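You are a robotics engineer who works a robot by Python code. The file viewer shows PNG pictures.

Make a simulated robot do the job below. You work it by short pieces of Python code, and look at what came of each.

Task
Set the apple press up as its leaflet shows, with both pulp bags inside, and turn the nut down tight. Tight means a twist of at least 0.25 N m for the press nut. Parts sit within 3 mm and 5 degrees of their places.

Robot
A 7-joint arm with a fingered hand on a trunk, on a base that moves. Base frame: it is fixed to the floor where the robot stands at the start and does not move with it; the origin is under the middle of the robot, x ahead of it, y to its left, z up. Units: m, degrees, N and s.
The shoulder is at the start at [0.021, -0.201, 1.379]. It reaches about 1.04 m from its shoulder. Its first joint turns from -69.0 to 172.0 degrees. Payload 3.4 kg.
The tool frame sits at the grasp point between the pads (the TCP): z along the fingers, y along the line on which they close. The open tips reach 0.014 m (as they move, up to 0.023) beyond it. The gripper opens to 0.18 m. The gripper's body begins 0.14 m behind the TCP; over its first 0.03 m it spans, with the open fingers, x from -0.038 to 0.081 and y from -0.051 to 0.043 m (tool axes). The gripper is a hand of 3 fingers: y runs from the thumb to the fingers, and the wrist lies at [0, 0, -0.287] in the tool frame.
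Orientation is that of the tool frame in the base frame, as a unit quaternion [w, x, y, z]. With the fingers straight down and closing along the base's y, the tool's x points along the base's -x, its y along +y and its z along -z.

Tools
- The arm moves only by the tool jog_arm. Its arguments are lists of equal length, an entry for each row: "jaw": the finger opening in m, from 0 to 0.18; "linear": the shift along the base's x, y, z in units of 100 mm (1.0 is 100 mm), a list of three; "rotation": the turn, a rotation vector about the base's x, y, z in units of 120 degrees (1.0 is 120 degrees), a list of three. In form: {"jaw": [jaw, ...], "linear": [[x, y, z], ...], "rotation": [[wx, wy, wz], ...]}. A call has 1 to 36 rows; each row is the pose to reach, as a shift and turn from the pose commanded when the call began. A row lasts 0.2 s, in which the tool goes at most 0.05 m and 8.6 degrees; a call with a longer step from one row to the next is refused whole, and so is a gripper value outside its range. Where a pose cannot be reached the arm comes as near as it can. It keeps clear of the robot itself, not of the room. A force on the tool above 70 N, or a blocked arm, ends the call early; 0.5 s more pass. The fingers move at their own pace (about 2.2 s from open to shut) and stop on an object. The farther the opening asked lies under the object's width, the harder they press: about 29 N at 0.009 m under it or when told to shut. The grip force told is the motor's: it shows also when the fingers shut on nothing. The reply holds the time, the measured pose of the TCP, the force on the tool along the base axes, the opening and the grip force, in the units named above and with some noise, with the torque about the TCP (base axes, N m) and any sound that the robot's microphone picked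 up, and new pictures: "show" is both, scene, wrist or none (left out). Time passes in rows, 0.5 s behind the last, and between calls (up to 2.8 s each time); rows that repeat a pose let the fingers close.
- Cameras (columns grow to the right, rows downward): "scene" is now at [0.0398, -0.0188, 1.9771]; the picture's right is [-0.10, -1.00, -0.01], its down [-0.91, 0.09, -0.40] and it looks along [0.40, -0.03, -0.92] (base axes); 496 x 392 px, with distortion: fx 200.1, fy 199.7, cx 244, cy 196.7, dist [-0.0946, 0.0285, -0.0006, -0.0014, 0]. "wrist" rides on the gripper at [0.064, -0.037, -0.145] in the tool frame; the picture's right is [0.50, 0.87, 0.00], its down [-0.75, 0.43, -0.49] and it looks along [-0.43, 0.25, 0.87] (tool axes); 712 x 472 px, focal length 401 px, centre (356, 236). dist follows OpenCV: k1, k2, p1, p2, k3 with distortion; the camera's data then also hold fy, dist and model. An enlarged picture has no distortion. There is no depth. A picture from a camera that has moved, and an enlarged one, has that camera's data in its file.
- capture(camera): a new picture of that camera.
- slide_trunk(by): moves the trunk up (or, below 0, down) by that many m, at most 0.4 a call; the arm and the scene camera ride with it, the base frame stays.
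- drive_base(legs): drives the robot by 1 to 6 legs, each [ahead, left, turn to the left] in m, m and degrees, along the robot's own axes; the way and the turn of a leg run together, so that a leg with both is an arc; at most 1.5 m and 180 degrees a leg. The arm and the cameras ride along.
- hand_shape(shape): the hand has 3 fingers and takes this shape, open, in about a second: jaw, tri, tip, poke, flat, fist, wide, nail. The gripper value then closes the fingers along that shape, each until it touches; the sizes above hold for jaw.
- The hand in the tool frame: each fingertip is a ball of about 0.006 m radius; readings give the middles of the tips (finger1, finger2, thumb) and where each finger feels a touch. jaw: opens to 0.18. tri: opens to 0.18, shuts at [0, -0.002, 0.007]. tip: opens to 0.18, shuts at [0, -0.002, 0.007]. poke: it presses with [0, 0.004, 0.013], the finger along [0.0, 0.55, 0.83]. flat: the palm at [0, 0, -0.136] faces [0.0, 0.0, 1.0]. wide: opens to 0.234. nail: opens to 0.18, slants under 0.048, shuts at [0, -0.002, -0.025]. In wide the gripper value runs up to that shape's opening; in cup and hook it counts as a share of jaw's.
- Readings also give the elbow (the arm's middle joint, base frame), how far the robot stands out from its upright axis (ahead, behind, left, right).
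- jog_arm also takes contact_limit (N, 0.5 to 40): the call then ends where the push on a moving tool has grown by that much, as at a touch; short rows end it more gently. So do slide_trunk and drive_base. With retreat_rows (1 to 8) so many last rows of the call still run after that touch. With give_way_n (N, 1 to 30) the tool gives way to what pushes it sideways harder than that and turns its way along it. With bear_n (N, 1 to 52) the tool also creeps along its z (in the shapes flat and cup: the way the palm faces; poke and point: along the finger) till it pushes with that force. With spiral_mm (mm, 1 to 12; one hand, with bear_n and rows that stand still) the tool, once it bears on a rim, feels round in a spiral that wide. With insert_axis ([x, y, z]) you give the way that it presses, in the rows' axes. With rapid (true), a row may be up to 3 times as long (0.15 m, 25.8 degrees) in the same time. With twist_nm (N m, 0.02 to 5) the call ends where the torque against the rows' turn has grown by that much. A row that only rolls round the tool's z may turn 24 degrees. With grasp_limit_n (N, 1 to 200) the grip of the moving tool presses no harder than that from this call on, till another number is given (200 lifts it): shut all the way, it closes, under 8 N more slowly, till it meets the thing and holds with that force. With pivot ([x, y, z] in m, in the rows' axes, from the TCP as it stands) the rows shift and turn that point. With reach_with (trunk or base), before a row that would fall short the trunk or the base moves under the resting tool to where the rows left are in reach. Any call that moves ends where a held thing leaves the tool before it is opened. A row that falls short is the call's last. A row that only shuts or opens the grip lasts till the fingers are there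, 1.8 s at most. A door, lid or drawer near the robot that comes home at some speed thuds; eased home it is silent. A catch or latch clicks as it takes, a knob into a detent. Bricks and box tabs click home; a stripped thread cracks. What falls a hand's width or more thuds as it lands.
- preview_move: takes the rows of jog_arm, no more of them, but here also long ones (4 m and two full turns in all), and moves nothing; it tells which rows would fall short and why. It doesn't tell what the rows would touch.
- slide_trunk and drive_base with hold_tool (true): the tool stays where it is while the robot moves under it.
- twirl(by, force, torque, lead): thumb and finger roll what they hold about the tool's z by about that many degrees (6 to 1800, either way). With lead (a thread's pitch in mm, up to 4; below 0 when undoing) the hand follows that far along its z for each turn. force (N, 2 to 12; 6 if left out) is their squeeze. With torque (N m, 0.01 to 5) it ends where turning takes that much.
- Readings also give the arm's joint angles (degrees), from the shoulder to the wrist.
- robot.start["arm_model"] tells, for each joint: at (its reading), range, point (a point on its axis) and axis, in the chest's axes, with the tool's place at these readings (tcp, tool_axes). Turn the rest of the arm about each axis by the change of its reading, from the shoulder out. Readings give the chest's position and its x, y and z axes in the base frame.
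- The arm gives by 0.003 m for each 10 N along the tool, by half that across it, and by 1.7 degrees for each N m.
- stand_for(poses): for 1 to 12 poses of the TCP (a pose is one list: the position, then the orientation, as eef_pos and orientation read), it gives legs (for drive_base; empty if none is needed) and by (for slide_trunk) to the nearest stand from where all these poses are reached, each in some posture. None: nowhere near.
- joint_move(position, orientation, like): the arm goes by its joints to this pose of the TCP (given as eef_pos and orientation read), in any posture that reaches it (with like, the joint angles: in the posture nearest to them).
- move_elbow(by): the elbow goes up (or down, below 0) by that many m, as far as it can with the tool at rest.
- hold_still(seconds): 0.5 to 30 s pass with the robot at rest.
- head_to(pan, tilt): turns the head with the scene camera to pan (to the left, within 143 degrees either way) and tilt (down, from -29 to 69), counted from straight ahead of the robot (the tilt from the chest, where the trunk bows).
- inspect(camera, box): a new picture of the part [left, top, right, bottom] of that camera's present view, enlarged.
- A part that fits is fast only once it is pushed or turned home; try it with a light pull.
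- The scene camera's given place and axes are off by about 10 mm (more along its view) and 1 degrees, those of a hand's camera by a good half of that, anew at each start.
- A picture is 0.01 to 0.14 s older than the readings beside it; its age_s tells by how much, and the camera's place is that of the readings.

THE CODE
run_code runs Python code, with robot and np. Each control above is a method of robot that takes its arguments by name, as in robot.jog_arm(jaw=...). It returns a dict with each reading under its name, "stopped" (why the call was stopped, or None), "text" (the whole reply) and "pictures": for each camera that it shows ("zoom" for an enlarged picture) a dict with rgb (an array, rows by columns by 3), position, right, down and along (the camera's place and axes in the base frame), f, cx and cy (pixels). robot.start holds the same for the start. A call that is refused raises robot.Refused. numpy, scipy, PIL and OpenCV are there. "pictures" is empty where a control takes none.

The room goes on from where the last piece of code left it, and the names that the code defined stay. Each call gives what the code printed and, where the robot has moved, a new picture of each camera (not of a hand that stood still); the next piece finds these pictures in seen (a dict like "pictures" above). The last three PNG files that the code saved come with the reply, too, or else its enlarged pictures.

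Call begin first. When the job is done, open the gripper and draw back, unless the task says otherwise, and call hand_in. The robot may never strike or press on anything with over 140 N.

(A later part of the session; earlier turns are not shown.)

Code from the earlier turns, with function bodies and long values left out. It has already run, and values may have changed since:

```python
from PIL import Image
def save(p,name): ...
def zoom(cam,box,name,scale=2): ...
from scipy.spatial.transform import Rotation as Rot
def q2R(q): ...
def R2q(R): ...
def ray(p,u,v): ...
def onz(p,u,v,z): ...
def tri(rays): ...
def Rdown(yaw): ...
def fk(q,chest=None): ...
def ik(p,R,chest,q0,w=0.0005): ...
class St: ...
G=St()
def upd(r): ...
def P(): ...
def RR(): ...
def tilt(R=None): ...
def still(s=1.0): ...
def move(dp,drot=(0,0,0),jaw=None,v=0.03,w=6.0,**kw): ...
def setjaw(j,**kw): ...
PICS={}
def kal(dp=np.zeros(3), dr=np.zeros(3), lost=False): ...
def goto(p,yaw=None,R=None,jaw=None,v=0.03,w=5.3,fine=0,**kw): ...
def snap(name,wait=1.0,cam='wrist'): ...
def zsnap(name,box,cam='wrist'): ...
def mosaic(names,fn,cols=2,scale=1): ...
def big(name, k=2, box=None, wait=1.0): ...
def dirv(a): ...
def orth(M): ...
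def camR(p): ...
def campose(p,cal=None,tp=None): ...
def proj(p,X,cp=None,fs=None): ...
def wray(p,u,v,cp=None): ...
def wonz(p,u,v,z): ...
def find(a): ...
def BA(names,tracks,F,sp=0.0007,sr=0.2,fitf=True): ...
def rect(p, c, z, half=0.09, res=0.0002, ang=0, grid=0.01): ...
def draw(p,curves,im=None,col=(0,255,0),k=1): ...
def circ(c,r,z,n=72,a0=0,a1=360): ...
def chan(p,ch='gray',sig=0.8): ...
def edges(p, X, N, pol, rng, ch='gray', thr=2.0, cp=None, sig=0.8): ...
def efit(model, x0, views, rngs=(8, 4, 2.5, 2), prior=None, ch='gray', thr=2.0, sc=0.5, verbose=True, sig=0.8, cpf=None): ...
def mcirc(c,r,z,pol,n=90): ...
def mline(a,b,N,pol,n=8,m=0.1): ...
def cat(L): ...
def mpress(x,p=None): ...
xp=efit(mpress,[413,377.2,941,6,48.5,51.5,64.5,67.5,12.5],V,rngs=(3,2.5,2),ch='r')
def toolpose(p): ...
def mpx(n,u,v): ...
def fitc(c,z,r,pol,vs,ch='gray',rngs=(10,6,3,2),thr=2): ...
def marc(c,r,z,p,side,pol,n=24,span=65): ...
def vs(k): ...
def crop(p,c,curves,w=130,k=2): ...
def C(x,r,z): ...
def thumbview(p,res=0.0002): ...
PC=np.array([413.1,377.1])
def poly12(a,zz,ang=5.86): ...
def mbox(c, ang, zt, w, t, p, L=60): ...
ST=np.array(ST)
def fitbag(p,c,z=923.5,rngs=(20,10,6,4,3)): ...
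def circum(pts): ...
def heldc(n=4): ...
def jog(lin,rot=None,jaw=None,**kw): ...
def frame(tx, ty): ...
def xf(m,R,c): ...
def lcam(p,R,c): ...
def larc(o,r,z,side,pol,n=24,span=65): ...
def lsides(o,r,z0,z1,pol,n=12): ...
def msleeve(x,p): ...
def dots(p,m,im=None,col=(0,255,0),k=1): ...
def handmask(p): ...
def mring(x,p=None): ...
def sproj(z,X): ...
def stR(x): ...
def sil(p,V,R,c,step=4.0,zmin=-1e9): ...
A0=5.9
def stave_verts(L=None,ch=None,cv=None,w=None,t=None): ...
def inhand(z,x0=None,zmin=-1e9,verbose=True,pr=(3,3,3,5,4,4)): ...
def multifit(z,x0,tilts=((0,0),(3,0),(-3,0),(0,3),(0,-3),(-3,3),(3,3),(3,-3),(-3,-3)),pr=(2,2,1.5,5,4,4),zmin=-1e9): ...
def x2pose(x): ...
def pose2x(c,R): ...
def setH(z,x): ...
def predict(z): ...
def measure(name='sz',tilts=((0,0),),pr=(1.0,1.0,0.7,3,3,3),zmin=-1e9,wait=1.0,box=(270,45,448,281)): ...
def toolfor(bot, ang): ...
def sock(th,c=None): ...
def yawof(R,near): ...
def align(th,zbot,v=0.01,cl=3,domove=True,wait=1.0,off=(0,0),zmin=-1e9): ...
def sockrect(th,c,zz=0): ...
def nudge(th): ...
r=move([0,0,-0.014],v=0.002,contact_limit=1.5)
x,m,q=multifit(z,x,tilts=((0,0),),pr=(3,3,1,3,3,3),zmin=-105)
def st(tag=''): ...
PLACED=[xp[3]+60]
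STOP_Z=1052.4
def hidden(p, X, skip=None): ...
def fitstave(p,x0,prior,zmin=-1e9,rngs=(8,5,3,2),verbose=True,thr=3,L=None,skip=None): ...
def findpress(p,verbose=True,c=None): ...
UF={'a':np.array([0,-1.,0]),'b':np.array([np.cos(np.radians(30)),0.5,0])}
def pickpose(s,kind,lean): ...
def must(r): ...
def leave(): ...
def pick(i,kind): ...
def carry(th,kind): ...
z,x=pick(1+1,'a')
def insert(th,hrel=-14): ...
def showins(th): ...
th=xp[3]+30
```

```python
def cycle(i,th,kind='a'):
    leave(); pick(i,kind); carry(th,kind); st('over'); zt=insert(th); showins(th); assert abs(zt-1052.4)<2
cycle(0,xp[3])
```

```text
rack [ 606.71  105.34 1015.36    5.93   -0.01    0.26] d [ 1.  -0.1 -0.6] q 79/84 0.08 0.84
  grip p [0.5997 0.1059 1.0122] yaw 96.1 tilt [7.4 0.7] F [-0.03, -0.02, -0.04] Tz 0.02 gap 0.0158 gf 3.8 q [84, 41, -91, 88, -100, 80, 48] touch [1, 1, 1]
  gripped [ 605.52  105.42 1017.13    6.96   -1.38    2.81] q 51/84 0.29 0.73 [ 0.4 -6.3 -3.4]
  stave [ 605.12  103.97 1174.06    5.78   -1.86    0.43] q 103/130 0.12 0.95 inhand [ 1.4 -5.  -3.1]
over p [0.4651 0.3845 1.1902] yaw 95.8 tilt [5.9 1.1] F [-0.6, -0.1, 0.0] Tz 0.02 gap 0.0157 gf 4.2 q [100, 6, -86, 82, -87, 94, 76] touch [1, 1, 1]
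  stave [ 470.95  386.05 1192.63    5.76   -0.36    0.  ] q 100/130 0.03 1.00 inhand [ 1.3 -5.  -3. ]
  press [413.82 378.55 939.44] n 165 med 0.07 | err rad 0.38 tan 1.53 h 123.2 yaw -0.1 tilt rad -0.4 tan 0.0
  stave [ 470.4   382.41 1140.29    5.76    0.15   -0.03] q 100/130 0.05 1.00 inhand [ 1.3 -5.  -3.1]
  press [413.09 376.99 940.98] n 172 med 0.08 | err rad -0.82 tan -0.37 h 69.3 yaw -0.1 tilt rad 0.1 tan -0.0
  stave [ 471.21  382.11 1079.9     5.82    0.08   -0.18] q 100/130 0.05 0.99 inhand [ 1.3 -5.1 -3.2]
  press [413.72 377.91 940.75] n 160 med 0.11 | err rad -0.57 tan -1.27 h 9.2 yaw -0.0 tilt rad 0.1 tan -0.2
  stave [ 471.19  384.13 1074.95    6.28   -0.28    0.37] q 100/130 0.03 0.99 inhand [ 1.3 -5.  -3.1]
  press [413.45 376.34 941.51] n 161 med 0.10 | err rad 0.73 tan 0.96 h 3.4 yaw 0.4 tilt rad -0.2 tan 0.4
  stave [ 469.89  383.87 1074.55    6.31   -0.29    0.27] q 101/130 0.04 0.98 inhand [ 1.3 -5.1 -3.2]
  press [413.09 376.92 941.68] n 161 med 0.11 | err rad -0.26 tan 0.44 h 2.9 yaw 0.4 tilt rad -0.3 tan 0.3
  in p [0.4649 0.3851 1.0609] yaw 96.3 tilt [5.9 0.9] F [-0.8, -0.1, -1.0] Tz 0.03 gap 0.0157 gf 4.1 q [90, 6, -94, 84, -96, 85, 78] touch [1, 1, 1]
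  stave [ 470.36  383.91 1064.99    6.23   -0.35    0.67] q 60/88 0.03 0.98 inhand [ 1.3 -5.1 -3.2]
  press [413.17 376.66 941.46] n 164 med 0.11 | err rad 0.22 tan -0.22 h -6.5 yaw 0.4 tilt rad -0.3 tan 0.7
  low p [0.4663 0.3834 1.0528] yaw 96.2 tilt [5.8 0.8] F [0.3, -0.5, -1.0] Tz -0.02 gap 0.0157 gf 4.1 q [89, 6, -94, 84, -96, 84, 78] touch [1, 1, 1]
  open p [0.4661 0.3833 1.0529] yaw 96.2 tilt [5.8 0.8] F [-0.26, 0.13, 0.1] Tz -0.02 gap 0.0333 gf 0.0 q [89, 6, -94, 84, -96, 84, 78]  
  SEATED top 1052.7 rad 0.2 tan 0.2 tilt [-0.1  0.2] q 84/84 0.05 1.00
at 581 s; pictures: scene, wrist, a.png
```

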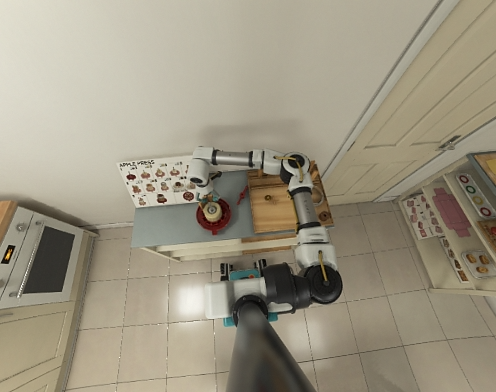

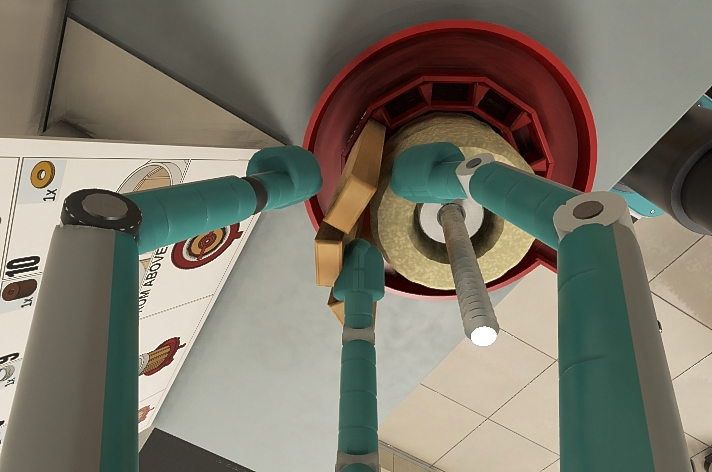

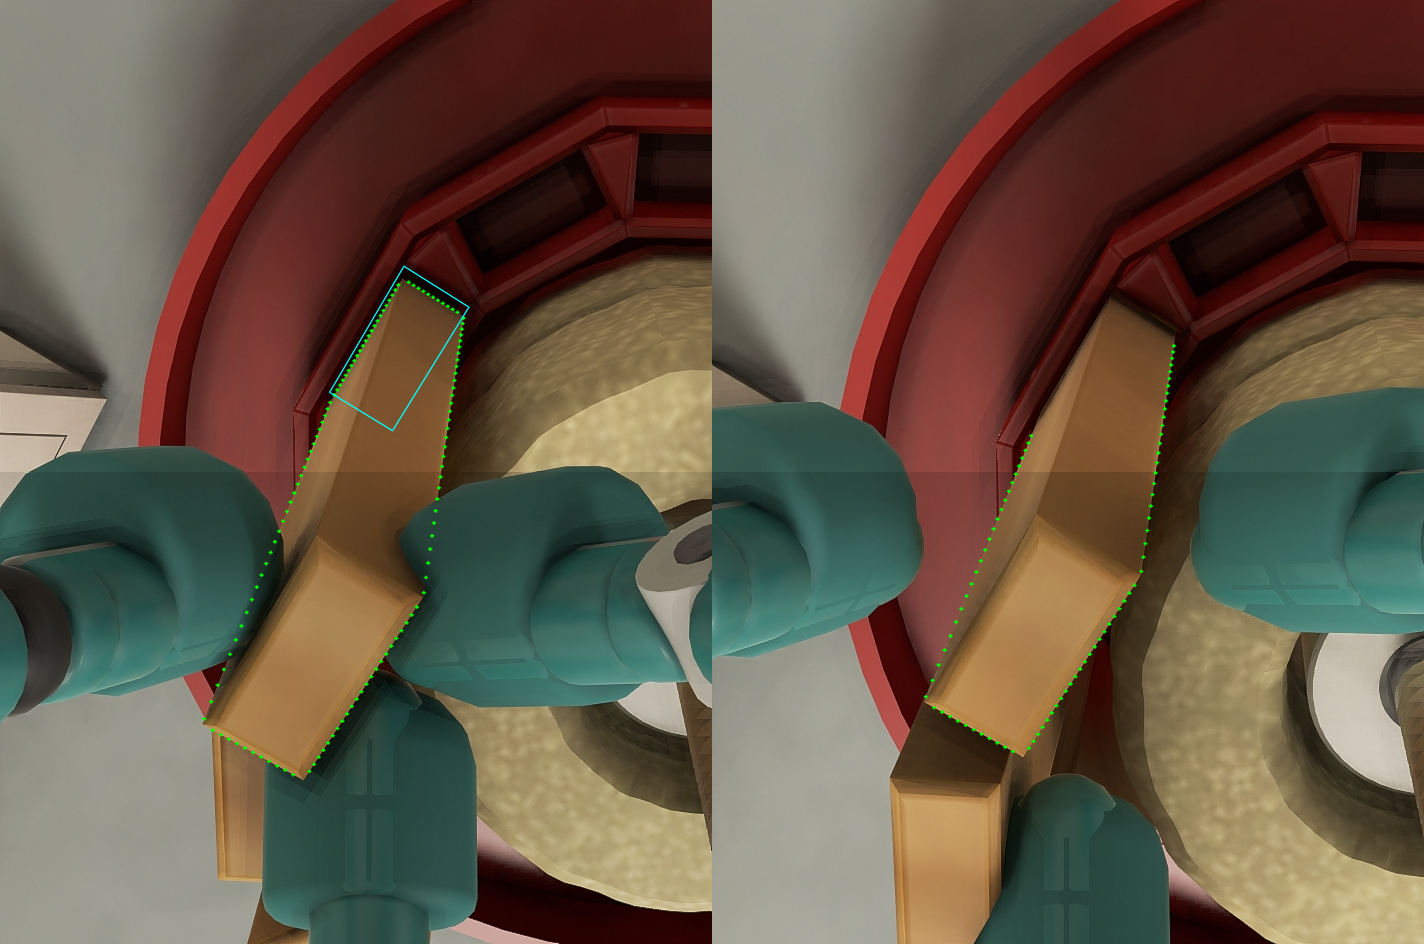

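```python
cycle(3,xp[3]+330)
def prev(t,Rt,dyaw):
    Rz=Rot.from_euler('z',dyaw,degrees=True).as_matrix(); n=4
    rv=np.degrees(Rot.from_matrix(Rt@G.eR.T).as_rotvec())
    r=robot.preview_move(jaw=[G.jaw]*n,linear=[((t-G.ep)*10*(i+1)/n).tolist() for i in range(n)],rotation=[(rv/120*(i+1)/n).tolist() for i in range(n)]); print(r['text'])
th=xp[3]+270; t,Rt=toolfor([*sock(th),1064],th); print(yawof(Rt,0)); prev(t,Rt,0)
```

```text
rack [ 624.55  -80.81 1015.7     5.84   -0.04   -0.37] d [ 0.2 -1.4 -0.3] q 83/84 0.08 0.93
  grip p [ 0.6204 -0.0812  1.0127] yaw 95.9 tilt [7.7 0.6] F [0.25, -0.09, -0.04] Tz -0.03 gap 0.0134 gf 6.4 q [83, 59, -90, 85, -97, 76, 26] touch [1, 1, 1]
  gripped [ 624.36  -80.32 1016.71    6.91   -1.69    2.4 ] q 63/84 0.16 0.86 [-0.6 -5.1 -1.8]
  stave [ 624.17  -80.52 1171.8     6.58   -1.49    1.51] q 94/130 0.25 0.89 inhand [-0.2 -5.  -1.3]
over p [0.4626 0.3563 1.1935] yaw 65.1 tilt [ 6.2 -1.2] F [0.0, 0.3, -0.9] Tz -0.02 gap 0.0125 gf 6.0 q [96, 9, -84, 86, -91, 98, 108] touch [1, 1, 1]
  stave [ 466.45  354.76 1195.33  -24.25   -0.18   -0.59] q 101/130 0.04 0.98 inhand [-0.6 -5.2 -1.7]
  press [412.94 377.91 940.32] n 157 med 0.08 | err rad 0.08 tan 2.15 h 125.0 yaw -0.1 tilt rad 0.1 tan -0.6
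  stave [ 465.87  353.66 1139.98  -23.49    0.04   -0.17] q 101/130 0.04 0.99 inhand [-0.6 -5.3 -1.5]
  press [413.38 376.63 940.72] n 155 med 0.07 | err rad -0.99 tan 0.82 h 69.3 yaw 0.6 tilt rad 0.1 tan -0.1
  stave [ 466.11  353.08 1079.91  -24.38    0.67    0.06] q 103/130 0.05 1.00 inhand [-0.7 -5.3 -1.7]
  press [414.13 376.38 940.89] n 138 med 0.09 | err rad -2.42 tan -0.75 h 9.0 yaw -0.2 tilt rad 0.6 tan 0.3
  stave [ 466.91  352.28 1074.31  -24.3     0.03   -0.  ] q 103/130 0.05 1.00 inhand [-0.5 -5.4 -2. ]
  press [413.13 377.17 941.05] n 138 med 0.10 | err rad 1.13 tan -0.74 h 3.3 yaw -0.2 tilt rad 0.0 tan 0.0
  stave [ 466.41  352.95 1075.1   -24.47   -0.4    -0.32] q 102/130 0.05 1.00 inhand [-0.4 -5.3 -1.8]
  press [413.2  376.91 941.05] n 137 med 0.10 | err rad 0.85 tan 0.93 h 4.1 yaw -0.3 tilt rad -0.2 tan -0.5
  stave [ 465.15  353.   1073.67  -24.33   -0.76   -0.65] q 101/130 0.04 1.00 inhand [-0.4 -5.3 -1.7]
  press [413.59 377.01 940.58] n 139 med 0.11 | err rad -0.20 tan 1.23 h 3.1 yaw -0.2 tilt rad -0.4 tan -0.9
  in p [0.4603 0.3534 1.0623] yaw 64.5 tilt [ 6.8 -2. ] F [-0.6, 0.6, -1.2] Tz 0.0 gap 0.0129 gf 6.3 q [87, 9, -92, 88, -100, 89, 111] touch [1, 1, 1]
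  stave [ 464.5   351.33 1064.04  -24.04   -0.69   -0.47] q 60/88 0.02 0.98 inhand [-0.3 -5.5 -1.8]
  press [413.57 376.81 941.37] n 138 med 0.11 | err rad -0.18 tan -0.80 h -7.3 yaw 0.1 tilt rad -0.4 tan -0.7
  low p [0.4605 0.352  1.055 ] yaw 64.6 tilt [ 6.9 -2.1] F [-1.0, 0.7, -0.1] Tz -0.02 gap 0.013 gf 6.0 q [86, 9, -92, 88, -101, 89, 111] touch [1, 1, 1]
  open p [0.4605 0.352  1.055 ] yaw 64.6 tilt [ 6.9 -2.1] F [-0.01, -0.25, 0.42] Tz -0.02 gap 0.0328 gf 0.1 q [86, 9, -92, 88, -101, 89, 111]  
  SEATED top 1052.8 rad -0.1 tan -0.3 tilt [-0.1  0.1] q 84/84 0.03 1.00
4.542955332682027
every row is in reach
fingertips at the last pose, as now bent (base frame): [[0.398, 0.334, 1.183], [0.438, 0.337, 1.183], [0.42, 0.301, 1.186]]
at 637 s; pictures: scene, wrist, a.png
```

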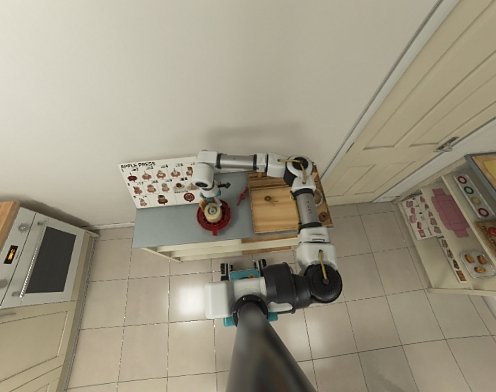

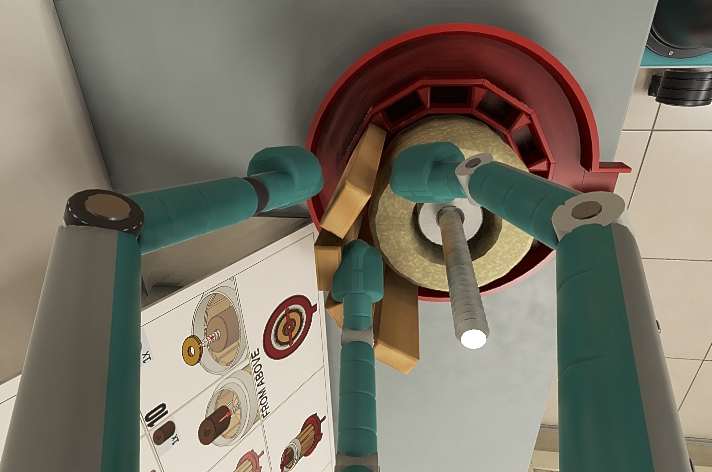

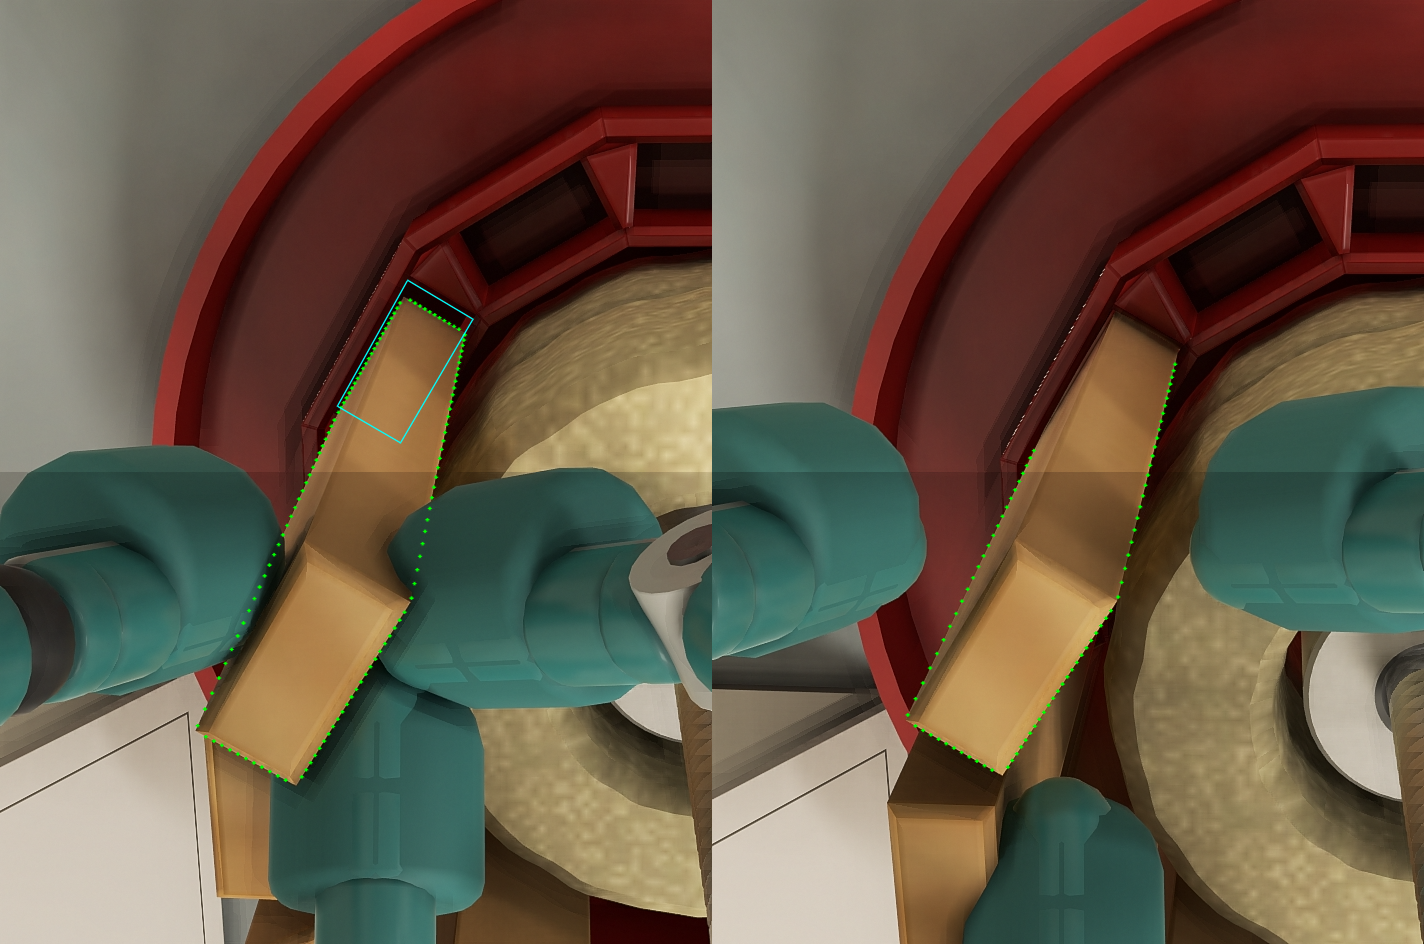

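```python
cycle(4,xp[3]+300)
th=xp[3]+270; t,Rt=toolfor([*sock(th),925],th); print(yawof(Rt,0)); prev(t,Rt,0)
```

```text
rack [ 630.3  -141.16 1015.48    5.81    0.03   -0.84] d [-1.2  0.9 -0.5] q 84/84 0.12 0.95
  grip p [ 0.6251 -0.1433  1.0127] yaw 95.9 tilt [7.5 0.8] F [-0.11, -0.27, 0.04] Tz 0.01 gap 0.0155 gf 5.6 q [75, 62, -83, 80, -98, 75, 17] touch [1, 1, 1]
  gripped [ 629.33 -142.73 1016.09    8.15   -2.17    0.49] q 57/84 0.19 0.81 [ 1.1 -5.2 -2.9]
  stave [ 629.55 -143.86 1174.46    7.79   -1.58   -2.29] q 104/130 0.21 0.84 inhand [ 1.8 -5.2 -3.5]
over p [0.4449 0.3349 1.19  ] yaw 34.6 tilt [ 1.5 -6. ] F [0.0, -0.6, 0.2] Tz -0.02 gap 0.0155 gf 6.5 q [98, 8, -90, 85, -84, 98, 138] touch [1, 1, 1]
  stave [ 445.92  330.19 1193.99  -54.13   -0.26    0.16] q 90/130 0.11 0.93 inhand [ 1.8 -5.2 -3.6]
  press [412.84 375.94 941.39] n 142 med 0.07 | err rad -0.96 tan 0.28 h 122.6 yaw 0.0 tilt rad -0.3 tan -0.1
  stave [ 446.66  329.18 1141.15  -54.07    0.18    0.12] q 92/130 0.05 0.99 inhand [ 1.8 -5.2 -3.6]
  press [413.25 376.52 941.17] n 136 med 0.09 | err rad -0.13 tan -1.15 h 70.0 yaw 0.1 tilt rad 0.0 tan 0.2
  stave [ 447.93  329.39 1079.57  -54.17   -0.21    0.01] q 90/130 0.05 1.00 inhand [ 1.8 -5.2 -3.7]
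  press [412.87 377.19 940.95] n 130 med 0.10 | err rad 1.52 tan 0.79 h 8.6 yaw -0.0 tilt rad -0.1 tan -0.2
  stave [ 446.49  330.01 1075.23  -54.23   -0.31    0.02] q 89/130 0.04 1.00 inhand [ 1.9 -5.2 -3.8]
  press [413.35 376.65 941.85] n 129 med 0.10 | err rad -0.38 tan 0.07 h 3.4 yaw -0.1 tilt rad -0.2 tan -0.2
  in p [0.4455 0.3348 1.0604] yaw 34.6 tilt [ 1.1 -5.9] F [-0.3, -1.0, -0.4] Tz 0.02 gap 0.0155 gf 6.0 q [89, 8, -97, 86, -93, 89, 139] touch [1, 1, 1]
  stave [ 446.81  330.28 1064.17  -54.11   -0.11    0.2 ] q 48/88 0.05 1.00 inhand [ 1.8 -5.2 -3.8]
  press [413.01 376.99 941.8 ] n 128 med 0.10 | err rad 0.12 tan -0.04 h -7.6 yaw 0.0 tilt rad -0.2 tan 0.0
  low p [0.4453 0.3347 1.0516] yaw 34.6 tilt [ 1.2 -5.9] F [-0.2, 0.9, -0.7] Tz 0.01 gap 0.0155 gf 5.6 q [89, 8, -98, 86, -93, 88, 139] touch [1, 1, 1]
  open p [0.4453 0.3345 1.0517] yaw 34.6 tilt [ 1.2 -5.9] F [-0.09, -0.15, 0.16] Tz -0.01 gap 0.0334 gf 0.1 q [89, 8, -98, 86, -93, 88, 139]  
  SEATED top 1052.9 rad 0.0 tan 0.2 tilt [0.1 0.2] q 84/84 0.04 1.00
4.52661414322381
every row is in reach
fingertips at the last pose, as now bent (base frame): [[0.399, 0.333, 1.043], [0.439, 0.337, 1.041], [0.422, 0.3, 1.044]]
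at 694 s; pictures: scene, wrist, a.png
```

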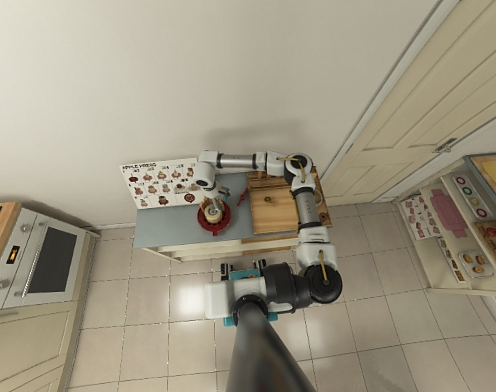

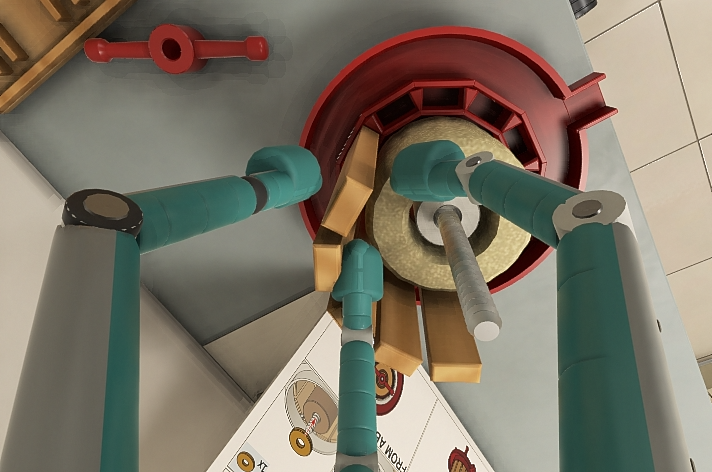

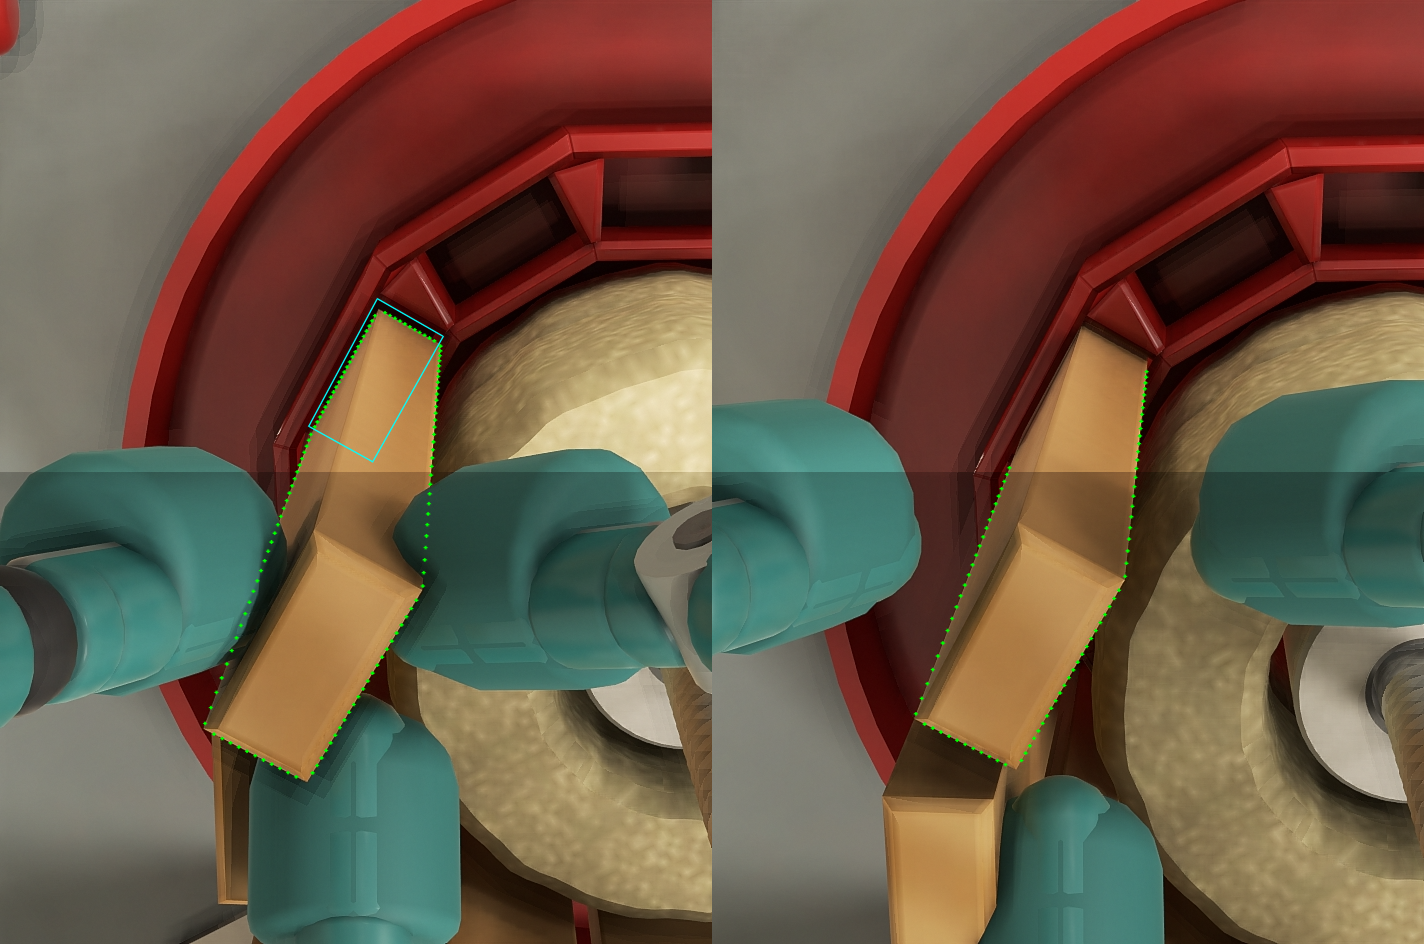

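```python
cycle(5,xp[3]+270)
```

```text
rack [ 637.04 -203.9  1016.72    2.52   -0.09    0.33] d [-1.  -0.1  0.7] q 64/84 0.51 0.61
Traceback (most recent call last):
  File "code61", line 2, in <module>
    cycle(5,xp[3]+270)
    ~~~~~^^^^^^^^^^^^^
  File "code58", line 3, in cycle
    leave(); pick(i,kind); carry(th,kind); st('over'); zt=insert(th); showins(th); assert abs(zt-1052.4)<2
             ~~~~^^^^^^^^
  File "code56", line 47, in pick
    assert q[3]>0.7 and q[0]>50 and np.linalg.norm(x[:2]-s[:2])<4
           ^^^^^^^^^^^^^^^^^^^^^^^^^^^^^^^^^^^^^^^^^^^^^^^^^^^^^^
AssertionError
at 709 s; pictures: scene, wrist, 1074_zoom.png, 1075_zoom.png
```

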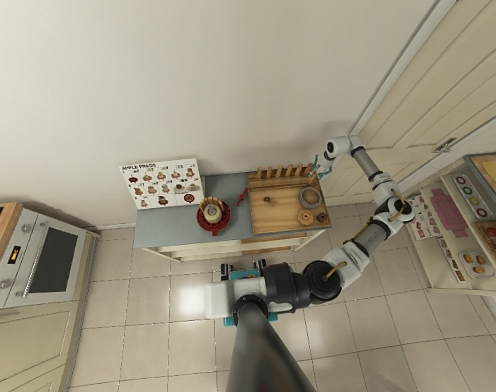

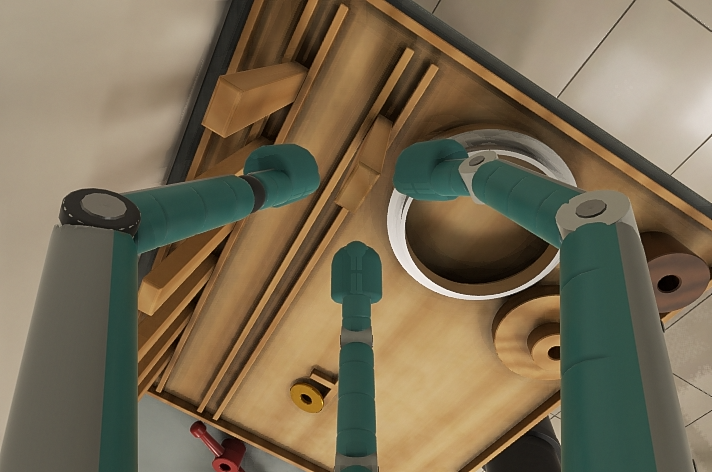

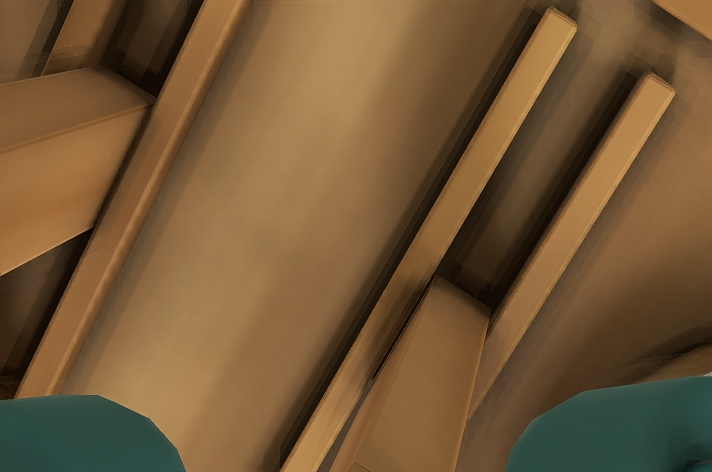

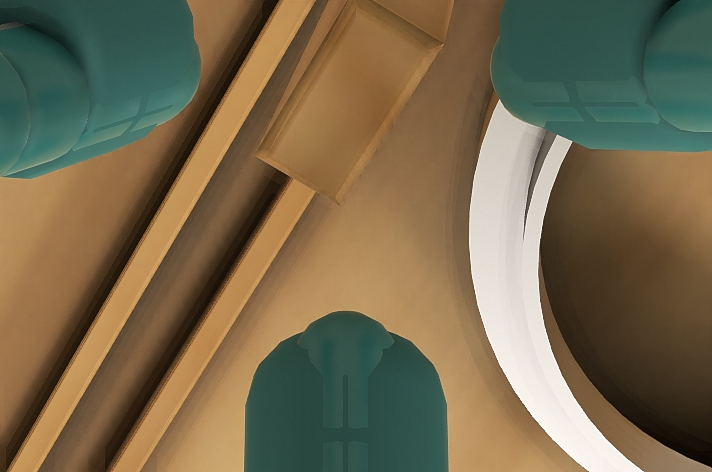

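```python
def rackfit(z,s):
    best=None; z['mask']=handmask(z)
    for dx,dy in ((0,0),(-1.2,0),(1.2,0),(0,1.5),(0,-1.5),(-1.2,1.5),(1.2,-1.5),(-1.2,-1.5),(1.2,1.5)):
        x,m=fitstave(z,[s[0]+dx,s[1]+dy,s[2],A0,0,0],(3,3,0.8,0.5,0.3,0.3),zmin=-105,rngs=(7,4,3),verbose=False,thr=2); q=G.fitq[0]*G.fitq[3]
        if best is None or q>best[0]: best=(q,x,m,G.fitq)
        if G.fitq[3]>0.9 and G.fitq[0]>70: break
    return best[1:]
z=PICS['rack']; x,m,q=rackfit(z,np.r_[ST[5][:2],1016]); print(x,q)
Image.fromarray(dots(z,m)).save('a.png')
```

```text
[ 636.4172 -203.8254 1016.4492    5.9104    0.0144    0.1261] (84, 84, 0.0707018660616526, 0.9642857142857143)
at 709 s; pictures: a.png
```

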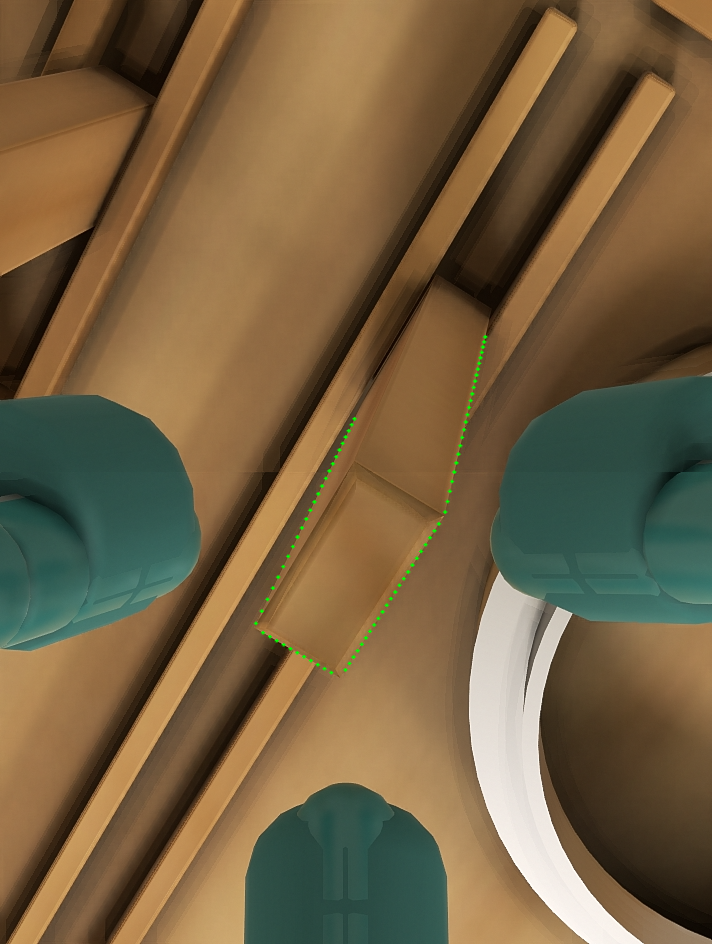

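```python
def approach(i,kind):
    lean=7.5 if i<6 else 13
    s=np.r_[ST[i][:2],1016]; t,yaw,R=pickpose(s,kind,lean)
    must(goto([0.52,min(max(t[1],-0.1),0.15),1.16],yaw,jaw=0.036))
    must(goto(t+[-0.04,0,0.07],yaw,R)); must(goto(t+[0,0,0.028],yaw,R,v=0.01,contact_limit=4))
def grab(i,kind):
    lean=7.5 if i<6 else 13
    s=np.r_[ST[i][:2],1016]
    z=big('rack',k=4,box=(270,45,448,281),wait=1.0)
    x,m,q=rackfit(z,s); G.rack=(z,m)
    print('  rack',x.round(2),'d',(x[:3]-s).round(1),'q %d/%d %.2f %.2f'%q)
    assert q[3]>0.7 and q[0]>50 and np.linalg.norm(x[:2]-s[:2])<4
    t,yaw,R=pickpose(x,kind,lean); tp=toolpose(z)[0]
    must(move([t[0]-tp[0],t[1]-tp[1],0])); must(move([0,0,t[2]-tp[2]+0.0005],v=0.006,contact_limit=3))
    setjaw(0.0,grasp_limit_n=6); still(1.5); st('  grip')
    assert all(a is not None for a in G.r['touch'])
    z=big('sz',k=4,box=(270,45,448,281),wait=0); x,m,q=multifit(z,x,pr=(2,2,0.8,4,3,3),zmin=-105,tilts=((0,0),(2,0),(-2,0),(0,2),(0,-2))); setH(z,x); print('  gripped',x.round(2),'q %d/%d %.2f %.2f'%q,G.H[0].round(1))
    must(move([0,0,0.04],v=0.008,contact_limit=4)); must(move([-0.02 if i>=6 else 0,0,1.17-G.ep[2]],v=0.02))
    return measure(tilts=((0,0),(2,0),(-2,0),(0,2),(0,-2),(4,0),(-4,0)))
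def pick(i,kind): approach(i,kind); return grab(i,kind)
th=xp[3]+270; grab(5,'a'); carry(th,'a'); st('over'); insert(th); showins(th)
```

```text
rack [ 636.39 -203.79 1016.43    5.91    0.02    0.12] d [-1.6  0.   0.4] q 84/84 0.07 0.94
  grip p [ 0.6297 -0.2055  1.0136] yaw 95.9 tilt [7.6 0.9] F [0.0, 0.14, 0.01] Tz -0.01 gap 0.0141 gf 6.4 q [78, 65, -89, 73, -93, 71, 8] touch [1, 1, 1]
  gripped [ 635.26 -204.61 1016.99    6.37   -1.02   -0.44] q 64/84 0.06 0.91 [ 0.2 -5.5 -2.2]
  stave [ 635.18 -204.23 1173.8     6.51   -1.24   -0.45] q 109/130 0.06 0.94 inhand [ 0.2 -4.6 -2.5]
over p [0.42   0.3258 1.1906] yaw 5.0 tilt [ 0.2 -6.5] F [0.8, 0.1, -0.7] Tz -0.01 gap 0.0136 gf 6.7 q [102, 10, -95, 90, -80, 94, 170] touch [1, 1, 1]
  stave [ 419.26  320.28 1193.52  -84.88   -0.54   -0.15] q 87/130 0.07 0.97 inhand [ 0.1 -4.5 -2.4]
  press [412.99 376.3  940.94] n 144 med 0.07 | err rad -1.89 tan 1.76 h 122.6 yaw -0.7 tilt rad 0.1 tan -0.5
  stave [ 419.01  318.61 1139.29  -83.91    0.12    0.07] q 90/130 0.03 1.00 inhand [ 0.2 -4.5 -2.5]
  press [412.04 376.51 941.19] n 128 med 0.08 | err rad 0.39 tan 0.72 h 68.1 yaw 0.2 tilt rad -0.1 tan 0.1
  stave [ 417.74  318.06 1081.52  -84.08    0.12    0.07] q 90/130 0.06 1.00 inhand [ 0.2 -4.5 -2.6]
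  press [412.35 376.79 941.7 ] n 122 med 0.09 | err rad 1.05 tan -0.93 h 9.8 yaw 0.1 tilt rad -0.1 tan 0.1
  stave [ 419.3   319.26 1074.55  -84.55   -0.35    0.09] q 90/130 0.05 0.99 inhand [ 0.3 -4.5 -2.6]
  press [413.66 375.97 940.93] n 122 med 0.10 | err rad -0.76 tan 0.60 h 3.6 yaw -0.4 tilt rad -0.1 tan -0.3
  stave [ 419.14  318.79 1074.38  -84.56   -0.37    0.06] q 90/130 0.04 1.00 inhand [ 0.3 -4.5 -2.6]
  press [413.19 376.62 940.79] n 122 med 0.10 | err rad 0.30 tan 0.82 h 3.6 yaw -0.4 tilt rad -0.1 tan -0.4
  stave [ 417.01  318.34 1074.71  -84.51   -0.49   -0.01] q 91/130 0.04 1.00 inhand [ 0.3 -4.6 -2.7]
  press [413.07 376.3  941.02] n 121 med 0.11 | err rad 0.11 tan -0.90 h 3.7 yaw -0.4 tilt rad -0.0 tan -0.5
  in p [0.4186 0.3222 1.0592] yaw 5.4 tilt [-0.  -6.6] F [0.6, 0.3, -0.2] Tz 0.0 gap 0.0136 gf 6.3 q [92, 9, -102, 90, -89, 85, 171] touch [1, 1, 1]
  stave [ 419.43  318.7  1063.58  -84.52   -0.04    0.18] q 49/88 0.04 1.00 inhand [ 0.3 -4.5 -2.8]
  press [413.83 375.98 941.11] n 120 med 0.09 | err rad -0.09 tan -0.22 h -7.5 yaw -0.4 tilt rad -0.2 tan -0.0
  low p [0.4184 0.3239 1.0546] yaw 5.4 tilt [-0.  -6.6] F [-0.4, -0.3, -0.2] Tz 0.0 gap 0.0136 gf 6.4 q [91, 9, -102, 90, -89, 85, 171] touch [1, 1, 1]
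  open p [0.4186 0.3239 1.0547] yaw 5.4 tilt [-0.  -6.6] F [-0.19, -0.06, 0.24] Tz 0.01 gap 0.0352 gf 0.0 q [91, 9, -102, 90, -89, 85, 171]  
  SEATED top 1052.8 rad 0.2 tan -0.6 tilt [0.1 0.1] q 84/84 0.03 1.00
at 755 s; pictures: scene, wrist, a.png
```

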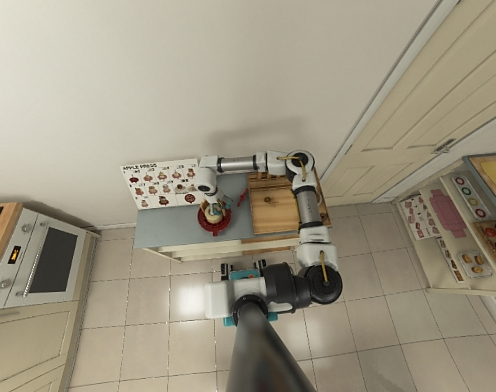

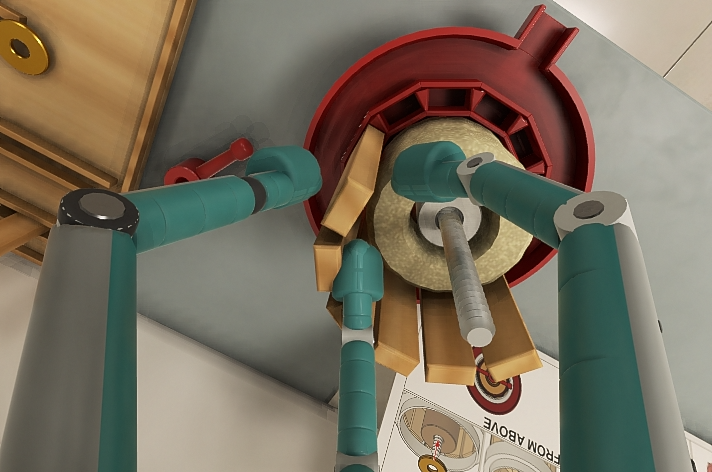

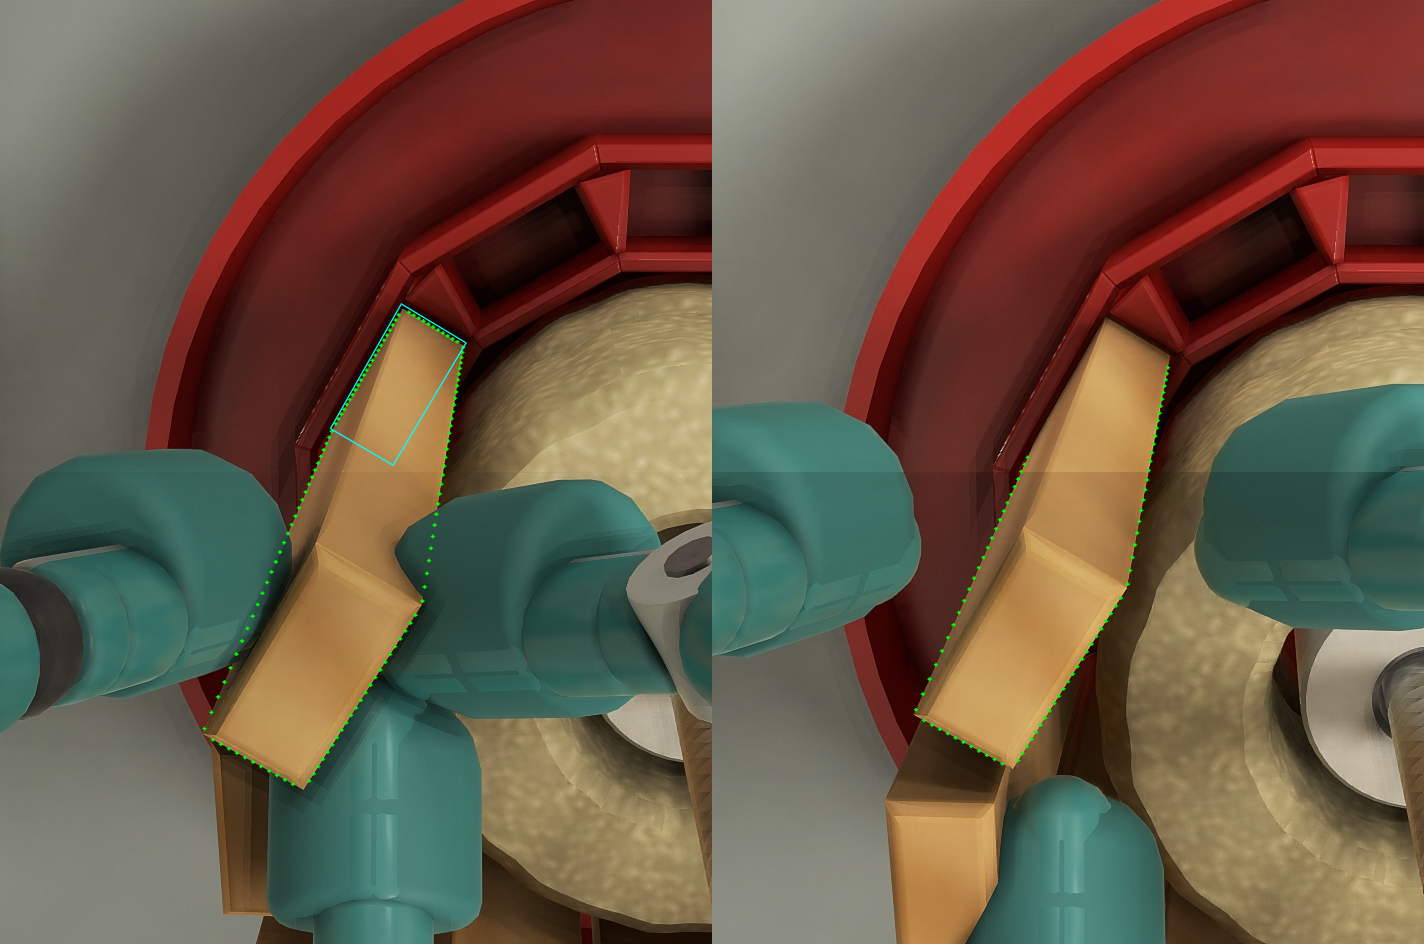

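```python
nW=np.r_[dirv(5.9),0]
def onplane(o,d,z): return o+d*(z-o[2])/d[2]
for n,u,v in (('t8',1700,972),('t8',1600,973),('t7',420,990)):
    X=onplane(*mpx(n,u,v),0.8776); print(X,X@nW)
for u,v in ((240,470),(205,350),(130,60)):
    X=wonz(PICS['c0'],u,v,0.8776); print(X,X@nW)
print('staves',ST[6:,:2]@nW[:2]/1000)
chest=(np.array(G.r['chest position']),np.array(G.r['chest axes']).T)
def wallext(q,chest):
    p,R,pts=fk(q,chest); w=pts[5]
    # joint 6 axis
    q2=np.array(q,float); q2[5]+=1; ax=Rot.from_matrix(fk(q2,chest)[1]@R.T).as_rotvec(); ax/=np.linalg.norm(ax)
    c=abs(ax@nW)
    br=w@nW+0.09*c+0.045*np.sqrt(1-c*c)
    kn=(p+R@np.array([0,-0.072,-0.066]))@nW+0.002
    cam=(p+R@np.array([0.064,-0.037,-0.15]))@nW+0.025
    return round(br,3),round(kn,3),round(cam,3),pts[3].round(2)
for i in (6,8,11):
    t,yaw,R=pickpose(np.r_[ST[i][:2],1016],'a',13)
    q,e=ik(t,R,chest,np.array([82,55,-88,75,-95,75,25.])); print(i,q.round(0),round(e,3),wallext(q,chest))
```

```text
[0.7174 0.3418 0.8776] 0.7487843951563373
[0.7271 0.2448 0.8776] 0.7483653582403292
[ 0.7701 -0.1752  0.8776] 0.7480411105368623
[0.7013 0.464  0.8776] 0.74525735556798
[0.712  0.3789 0.8776] 0.7472137267654476
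[0.7272 0.2193 0.8776] 0.7458877121842291
staves [0.6833 0.6833 0.683  0.683  0.6841 0.6841]
6 [  80.   37.  -91.   76. -105.   72.   42.] 0.0 (np.float64(0.705), np.float64(0.735), np.float64(0.705), array([ 0.38, -0.17,  1.36]))
8 [  79.   48.  -90.   75. -101.   69.   28.] 0.0 (np.float64(0.694), np.float64(0.734), np.float64(0.704), array([ 0.34, -0.23,  1.36]))
11 [ 76.  58. -87.  60. -92.  66.   1.] 0.0 (np.float64(0.661), np.float64(0.735), np.float64(0.705), array([ 0.3 , -0.28,  1.36]))
at 755 s; pictures: none, as the robot has not moved
```

```python
def grab(i,kind):
    lean=7.5 if i<6 else 13
    s=np.r_[ST[i][:2],1016]
    z=big('rack',k=4,box=(270,45,448,281),wait=1.0)
    x,m,q=rackfit(z,s); G.rack=(z,m)
    print('  rack',x.round(2),'d',(x[:3]-s).round(1),'q %d/%d %.2f %.2f'%q)
    assert q[3]>0.7 and q[0]>50 and np.linalg.norm(x[:2]-s[:2])<4
    t,yaw,R=pickpose(x,kind,lean); tp=toolpose(z)[0]
    must(move([t[0]-tp[0],t[1]-tp[1],0])); must(move([0,0,t[2]-tp[2]+0.0005],v=0.006,contact_limit=3))
    setjaw(0.0,grasp_limit_n=6); still(1.5); st('  grip')
    assert all(a is not None for a in G.r['touch'])
    z=big('sz',k=4,box=(270,45,448,281),wait=0); x,m,q=multifit(z,x,pr=(2,2,0.8,4,3,3),zmin=-105,tilts=((0,0),(2,0),(-2,0),(0,2),(0,-2))); setH(z,x); print('  gripped',x.round(2),'q %d/%d %.2f %.2f'%q,G.H[0].round(1))
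    must(move([0,0,0.04],v=0.008,contact_limit=4)); must(move([-0.02,0,0.03],v=0.015));  must(move([-0.06,0,1.18-G.ep[2]],v=0.02))
    still(3)
    return measure(tilts=((0,0),(2,0),(-2,0),(0,2),(0,-2),(4,0),(-4,0),(6,0)))
def goto(p,yaw=None,R=None,jaw=None,v=0.03,w=5.3,fine=0,**kw):
    p=np.array(p,float)
    if yaw is None: yaw=G.yaw if R is not None else G.tyaw
    Rt=Rdown(yaw) if R is None else R
    G.tyaw=yaw
    dy=yaw-G.yaw
    if abs(dy)>135:
        k=int(np.ceil(abs(dy)/130)); p0=G.ep.copy(); y0=G.yaw; R0=G.eR.copy()
        for i in range(1,k):
            r=goto(p0+(p-p0)*i/k,y0+dy*i/k,Rot.from_euler('z',dy*i/k,degrees=True).as_matrix()@R0,jaw=jaw,v=v,w=w,**kw)
            if r['stopped']: return r
        G.tyaw=yaw
    dr=np.degrees(Rot.from_matrix(Rt@G.eR.T).as_rotvec())
    r=move(p-G.ep,dr,jaw,v,w,**kw)
    for i in range(fine):
        if r['stopped']: break
        dr=np.degrees(Rot.from_matrix(Rt@G.eR.T).as_rotvec()); dp=p-G.ep
        if np.linalg.norm(dp)<0.0003 and np.linalg.norm(dr)<0.15: break
        r=move(dp,dr,jaw,v,w)
    return G.r
leave(); approach(6,'a'); still(0.6); st()
z=robot.inspect(camera='scene',box=[225,115,310,190])['pictures']['zoom']; Image.fromarray(z['rgb']).resize((992,784),Image.LANCZOS).save('a.png')
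```

```text
p [0.6682 0.1119 1.0409] yaw 95.9 tilt [13.   1.5] F [-0.13, -0.07, -0.02] Tz 0.0 gap 0.0368 gf 0.0 q [86, 36, -96, 78, -101, 71, 44]
at 770 s; pictures: scene, wrist, a.png
```

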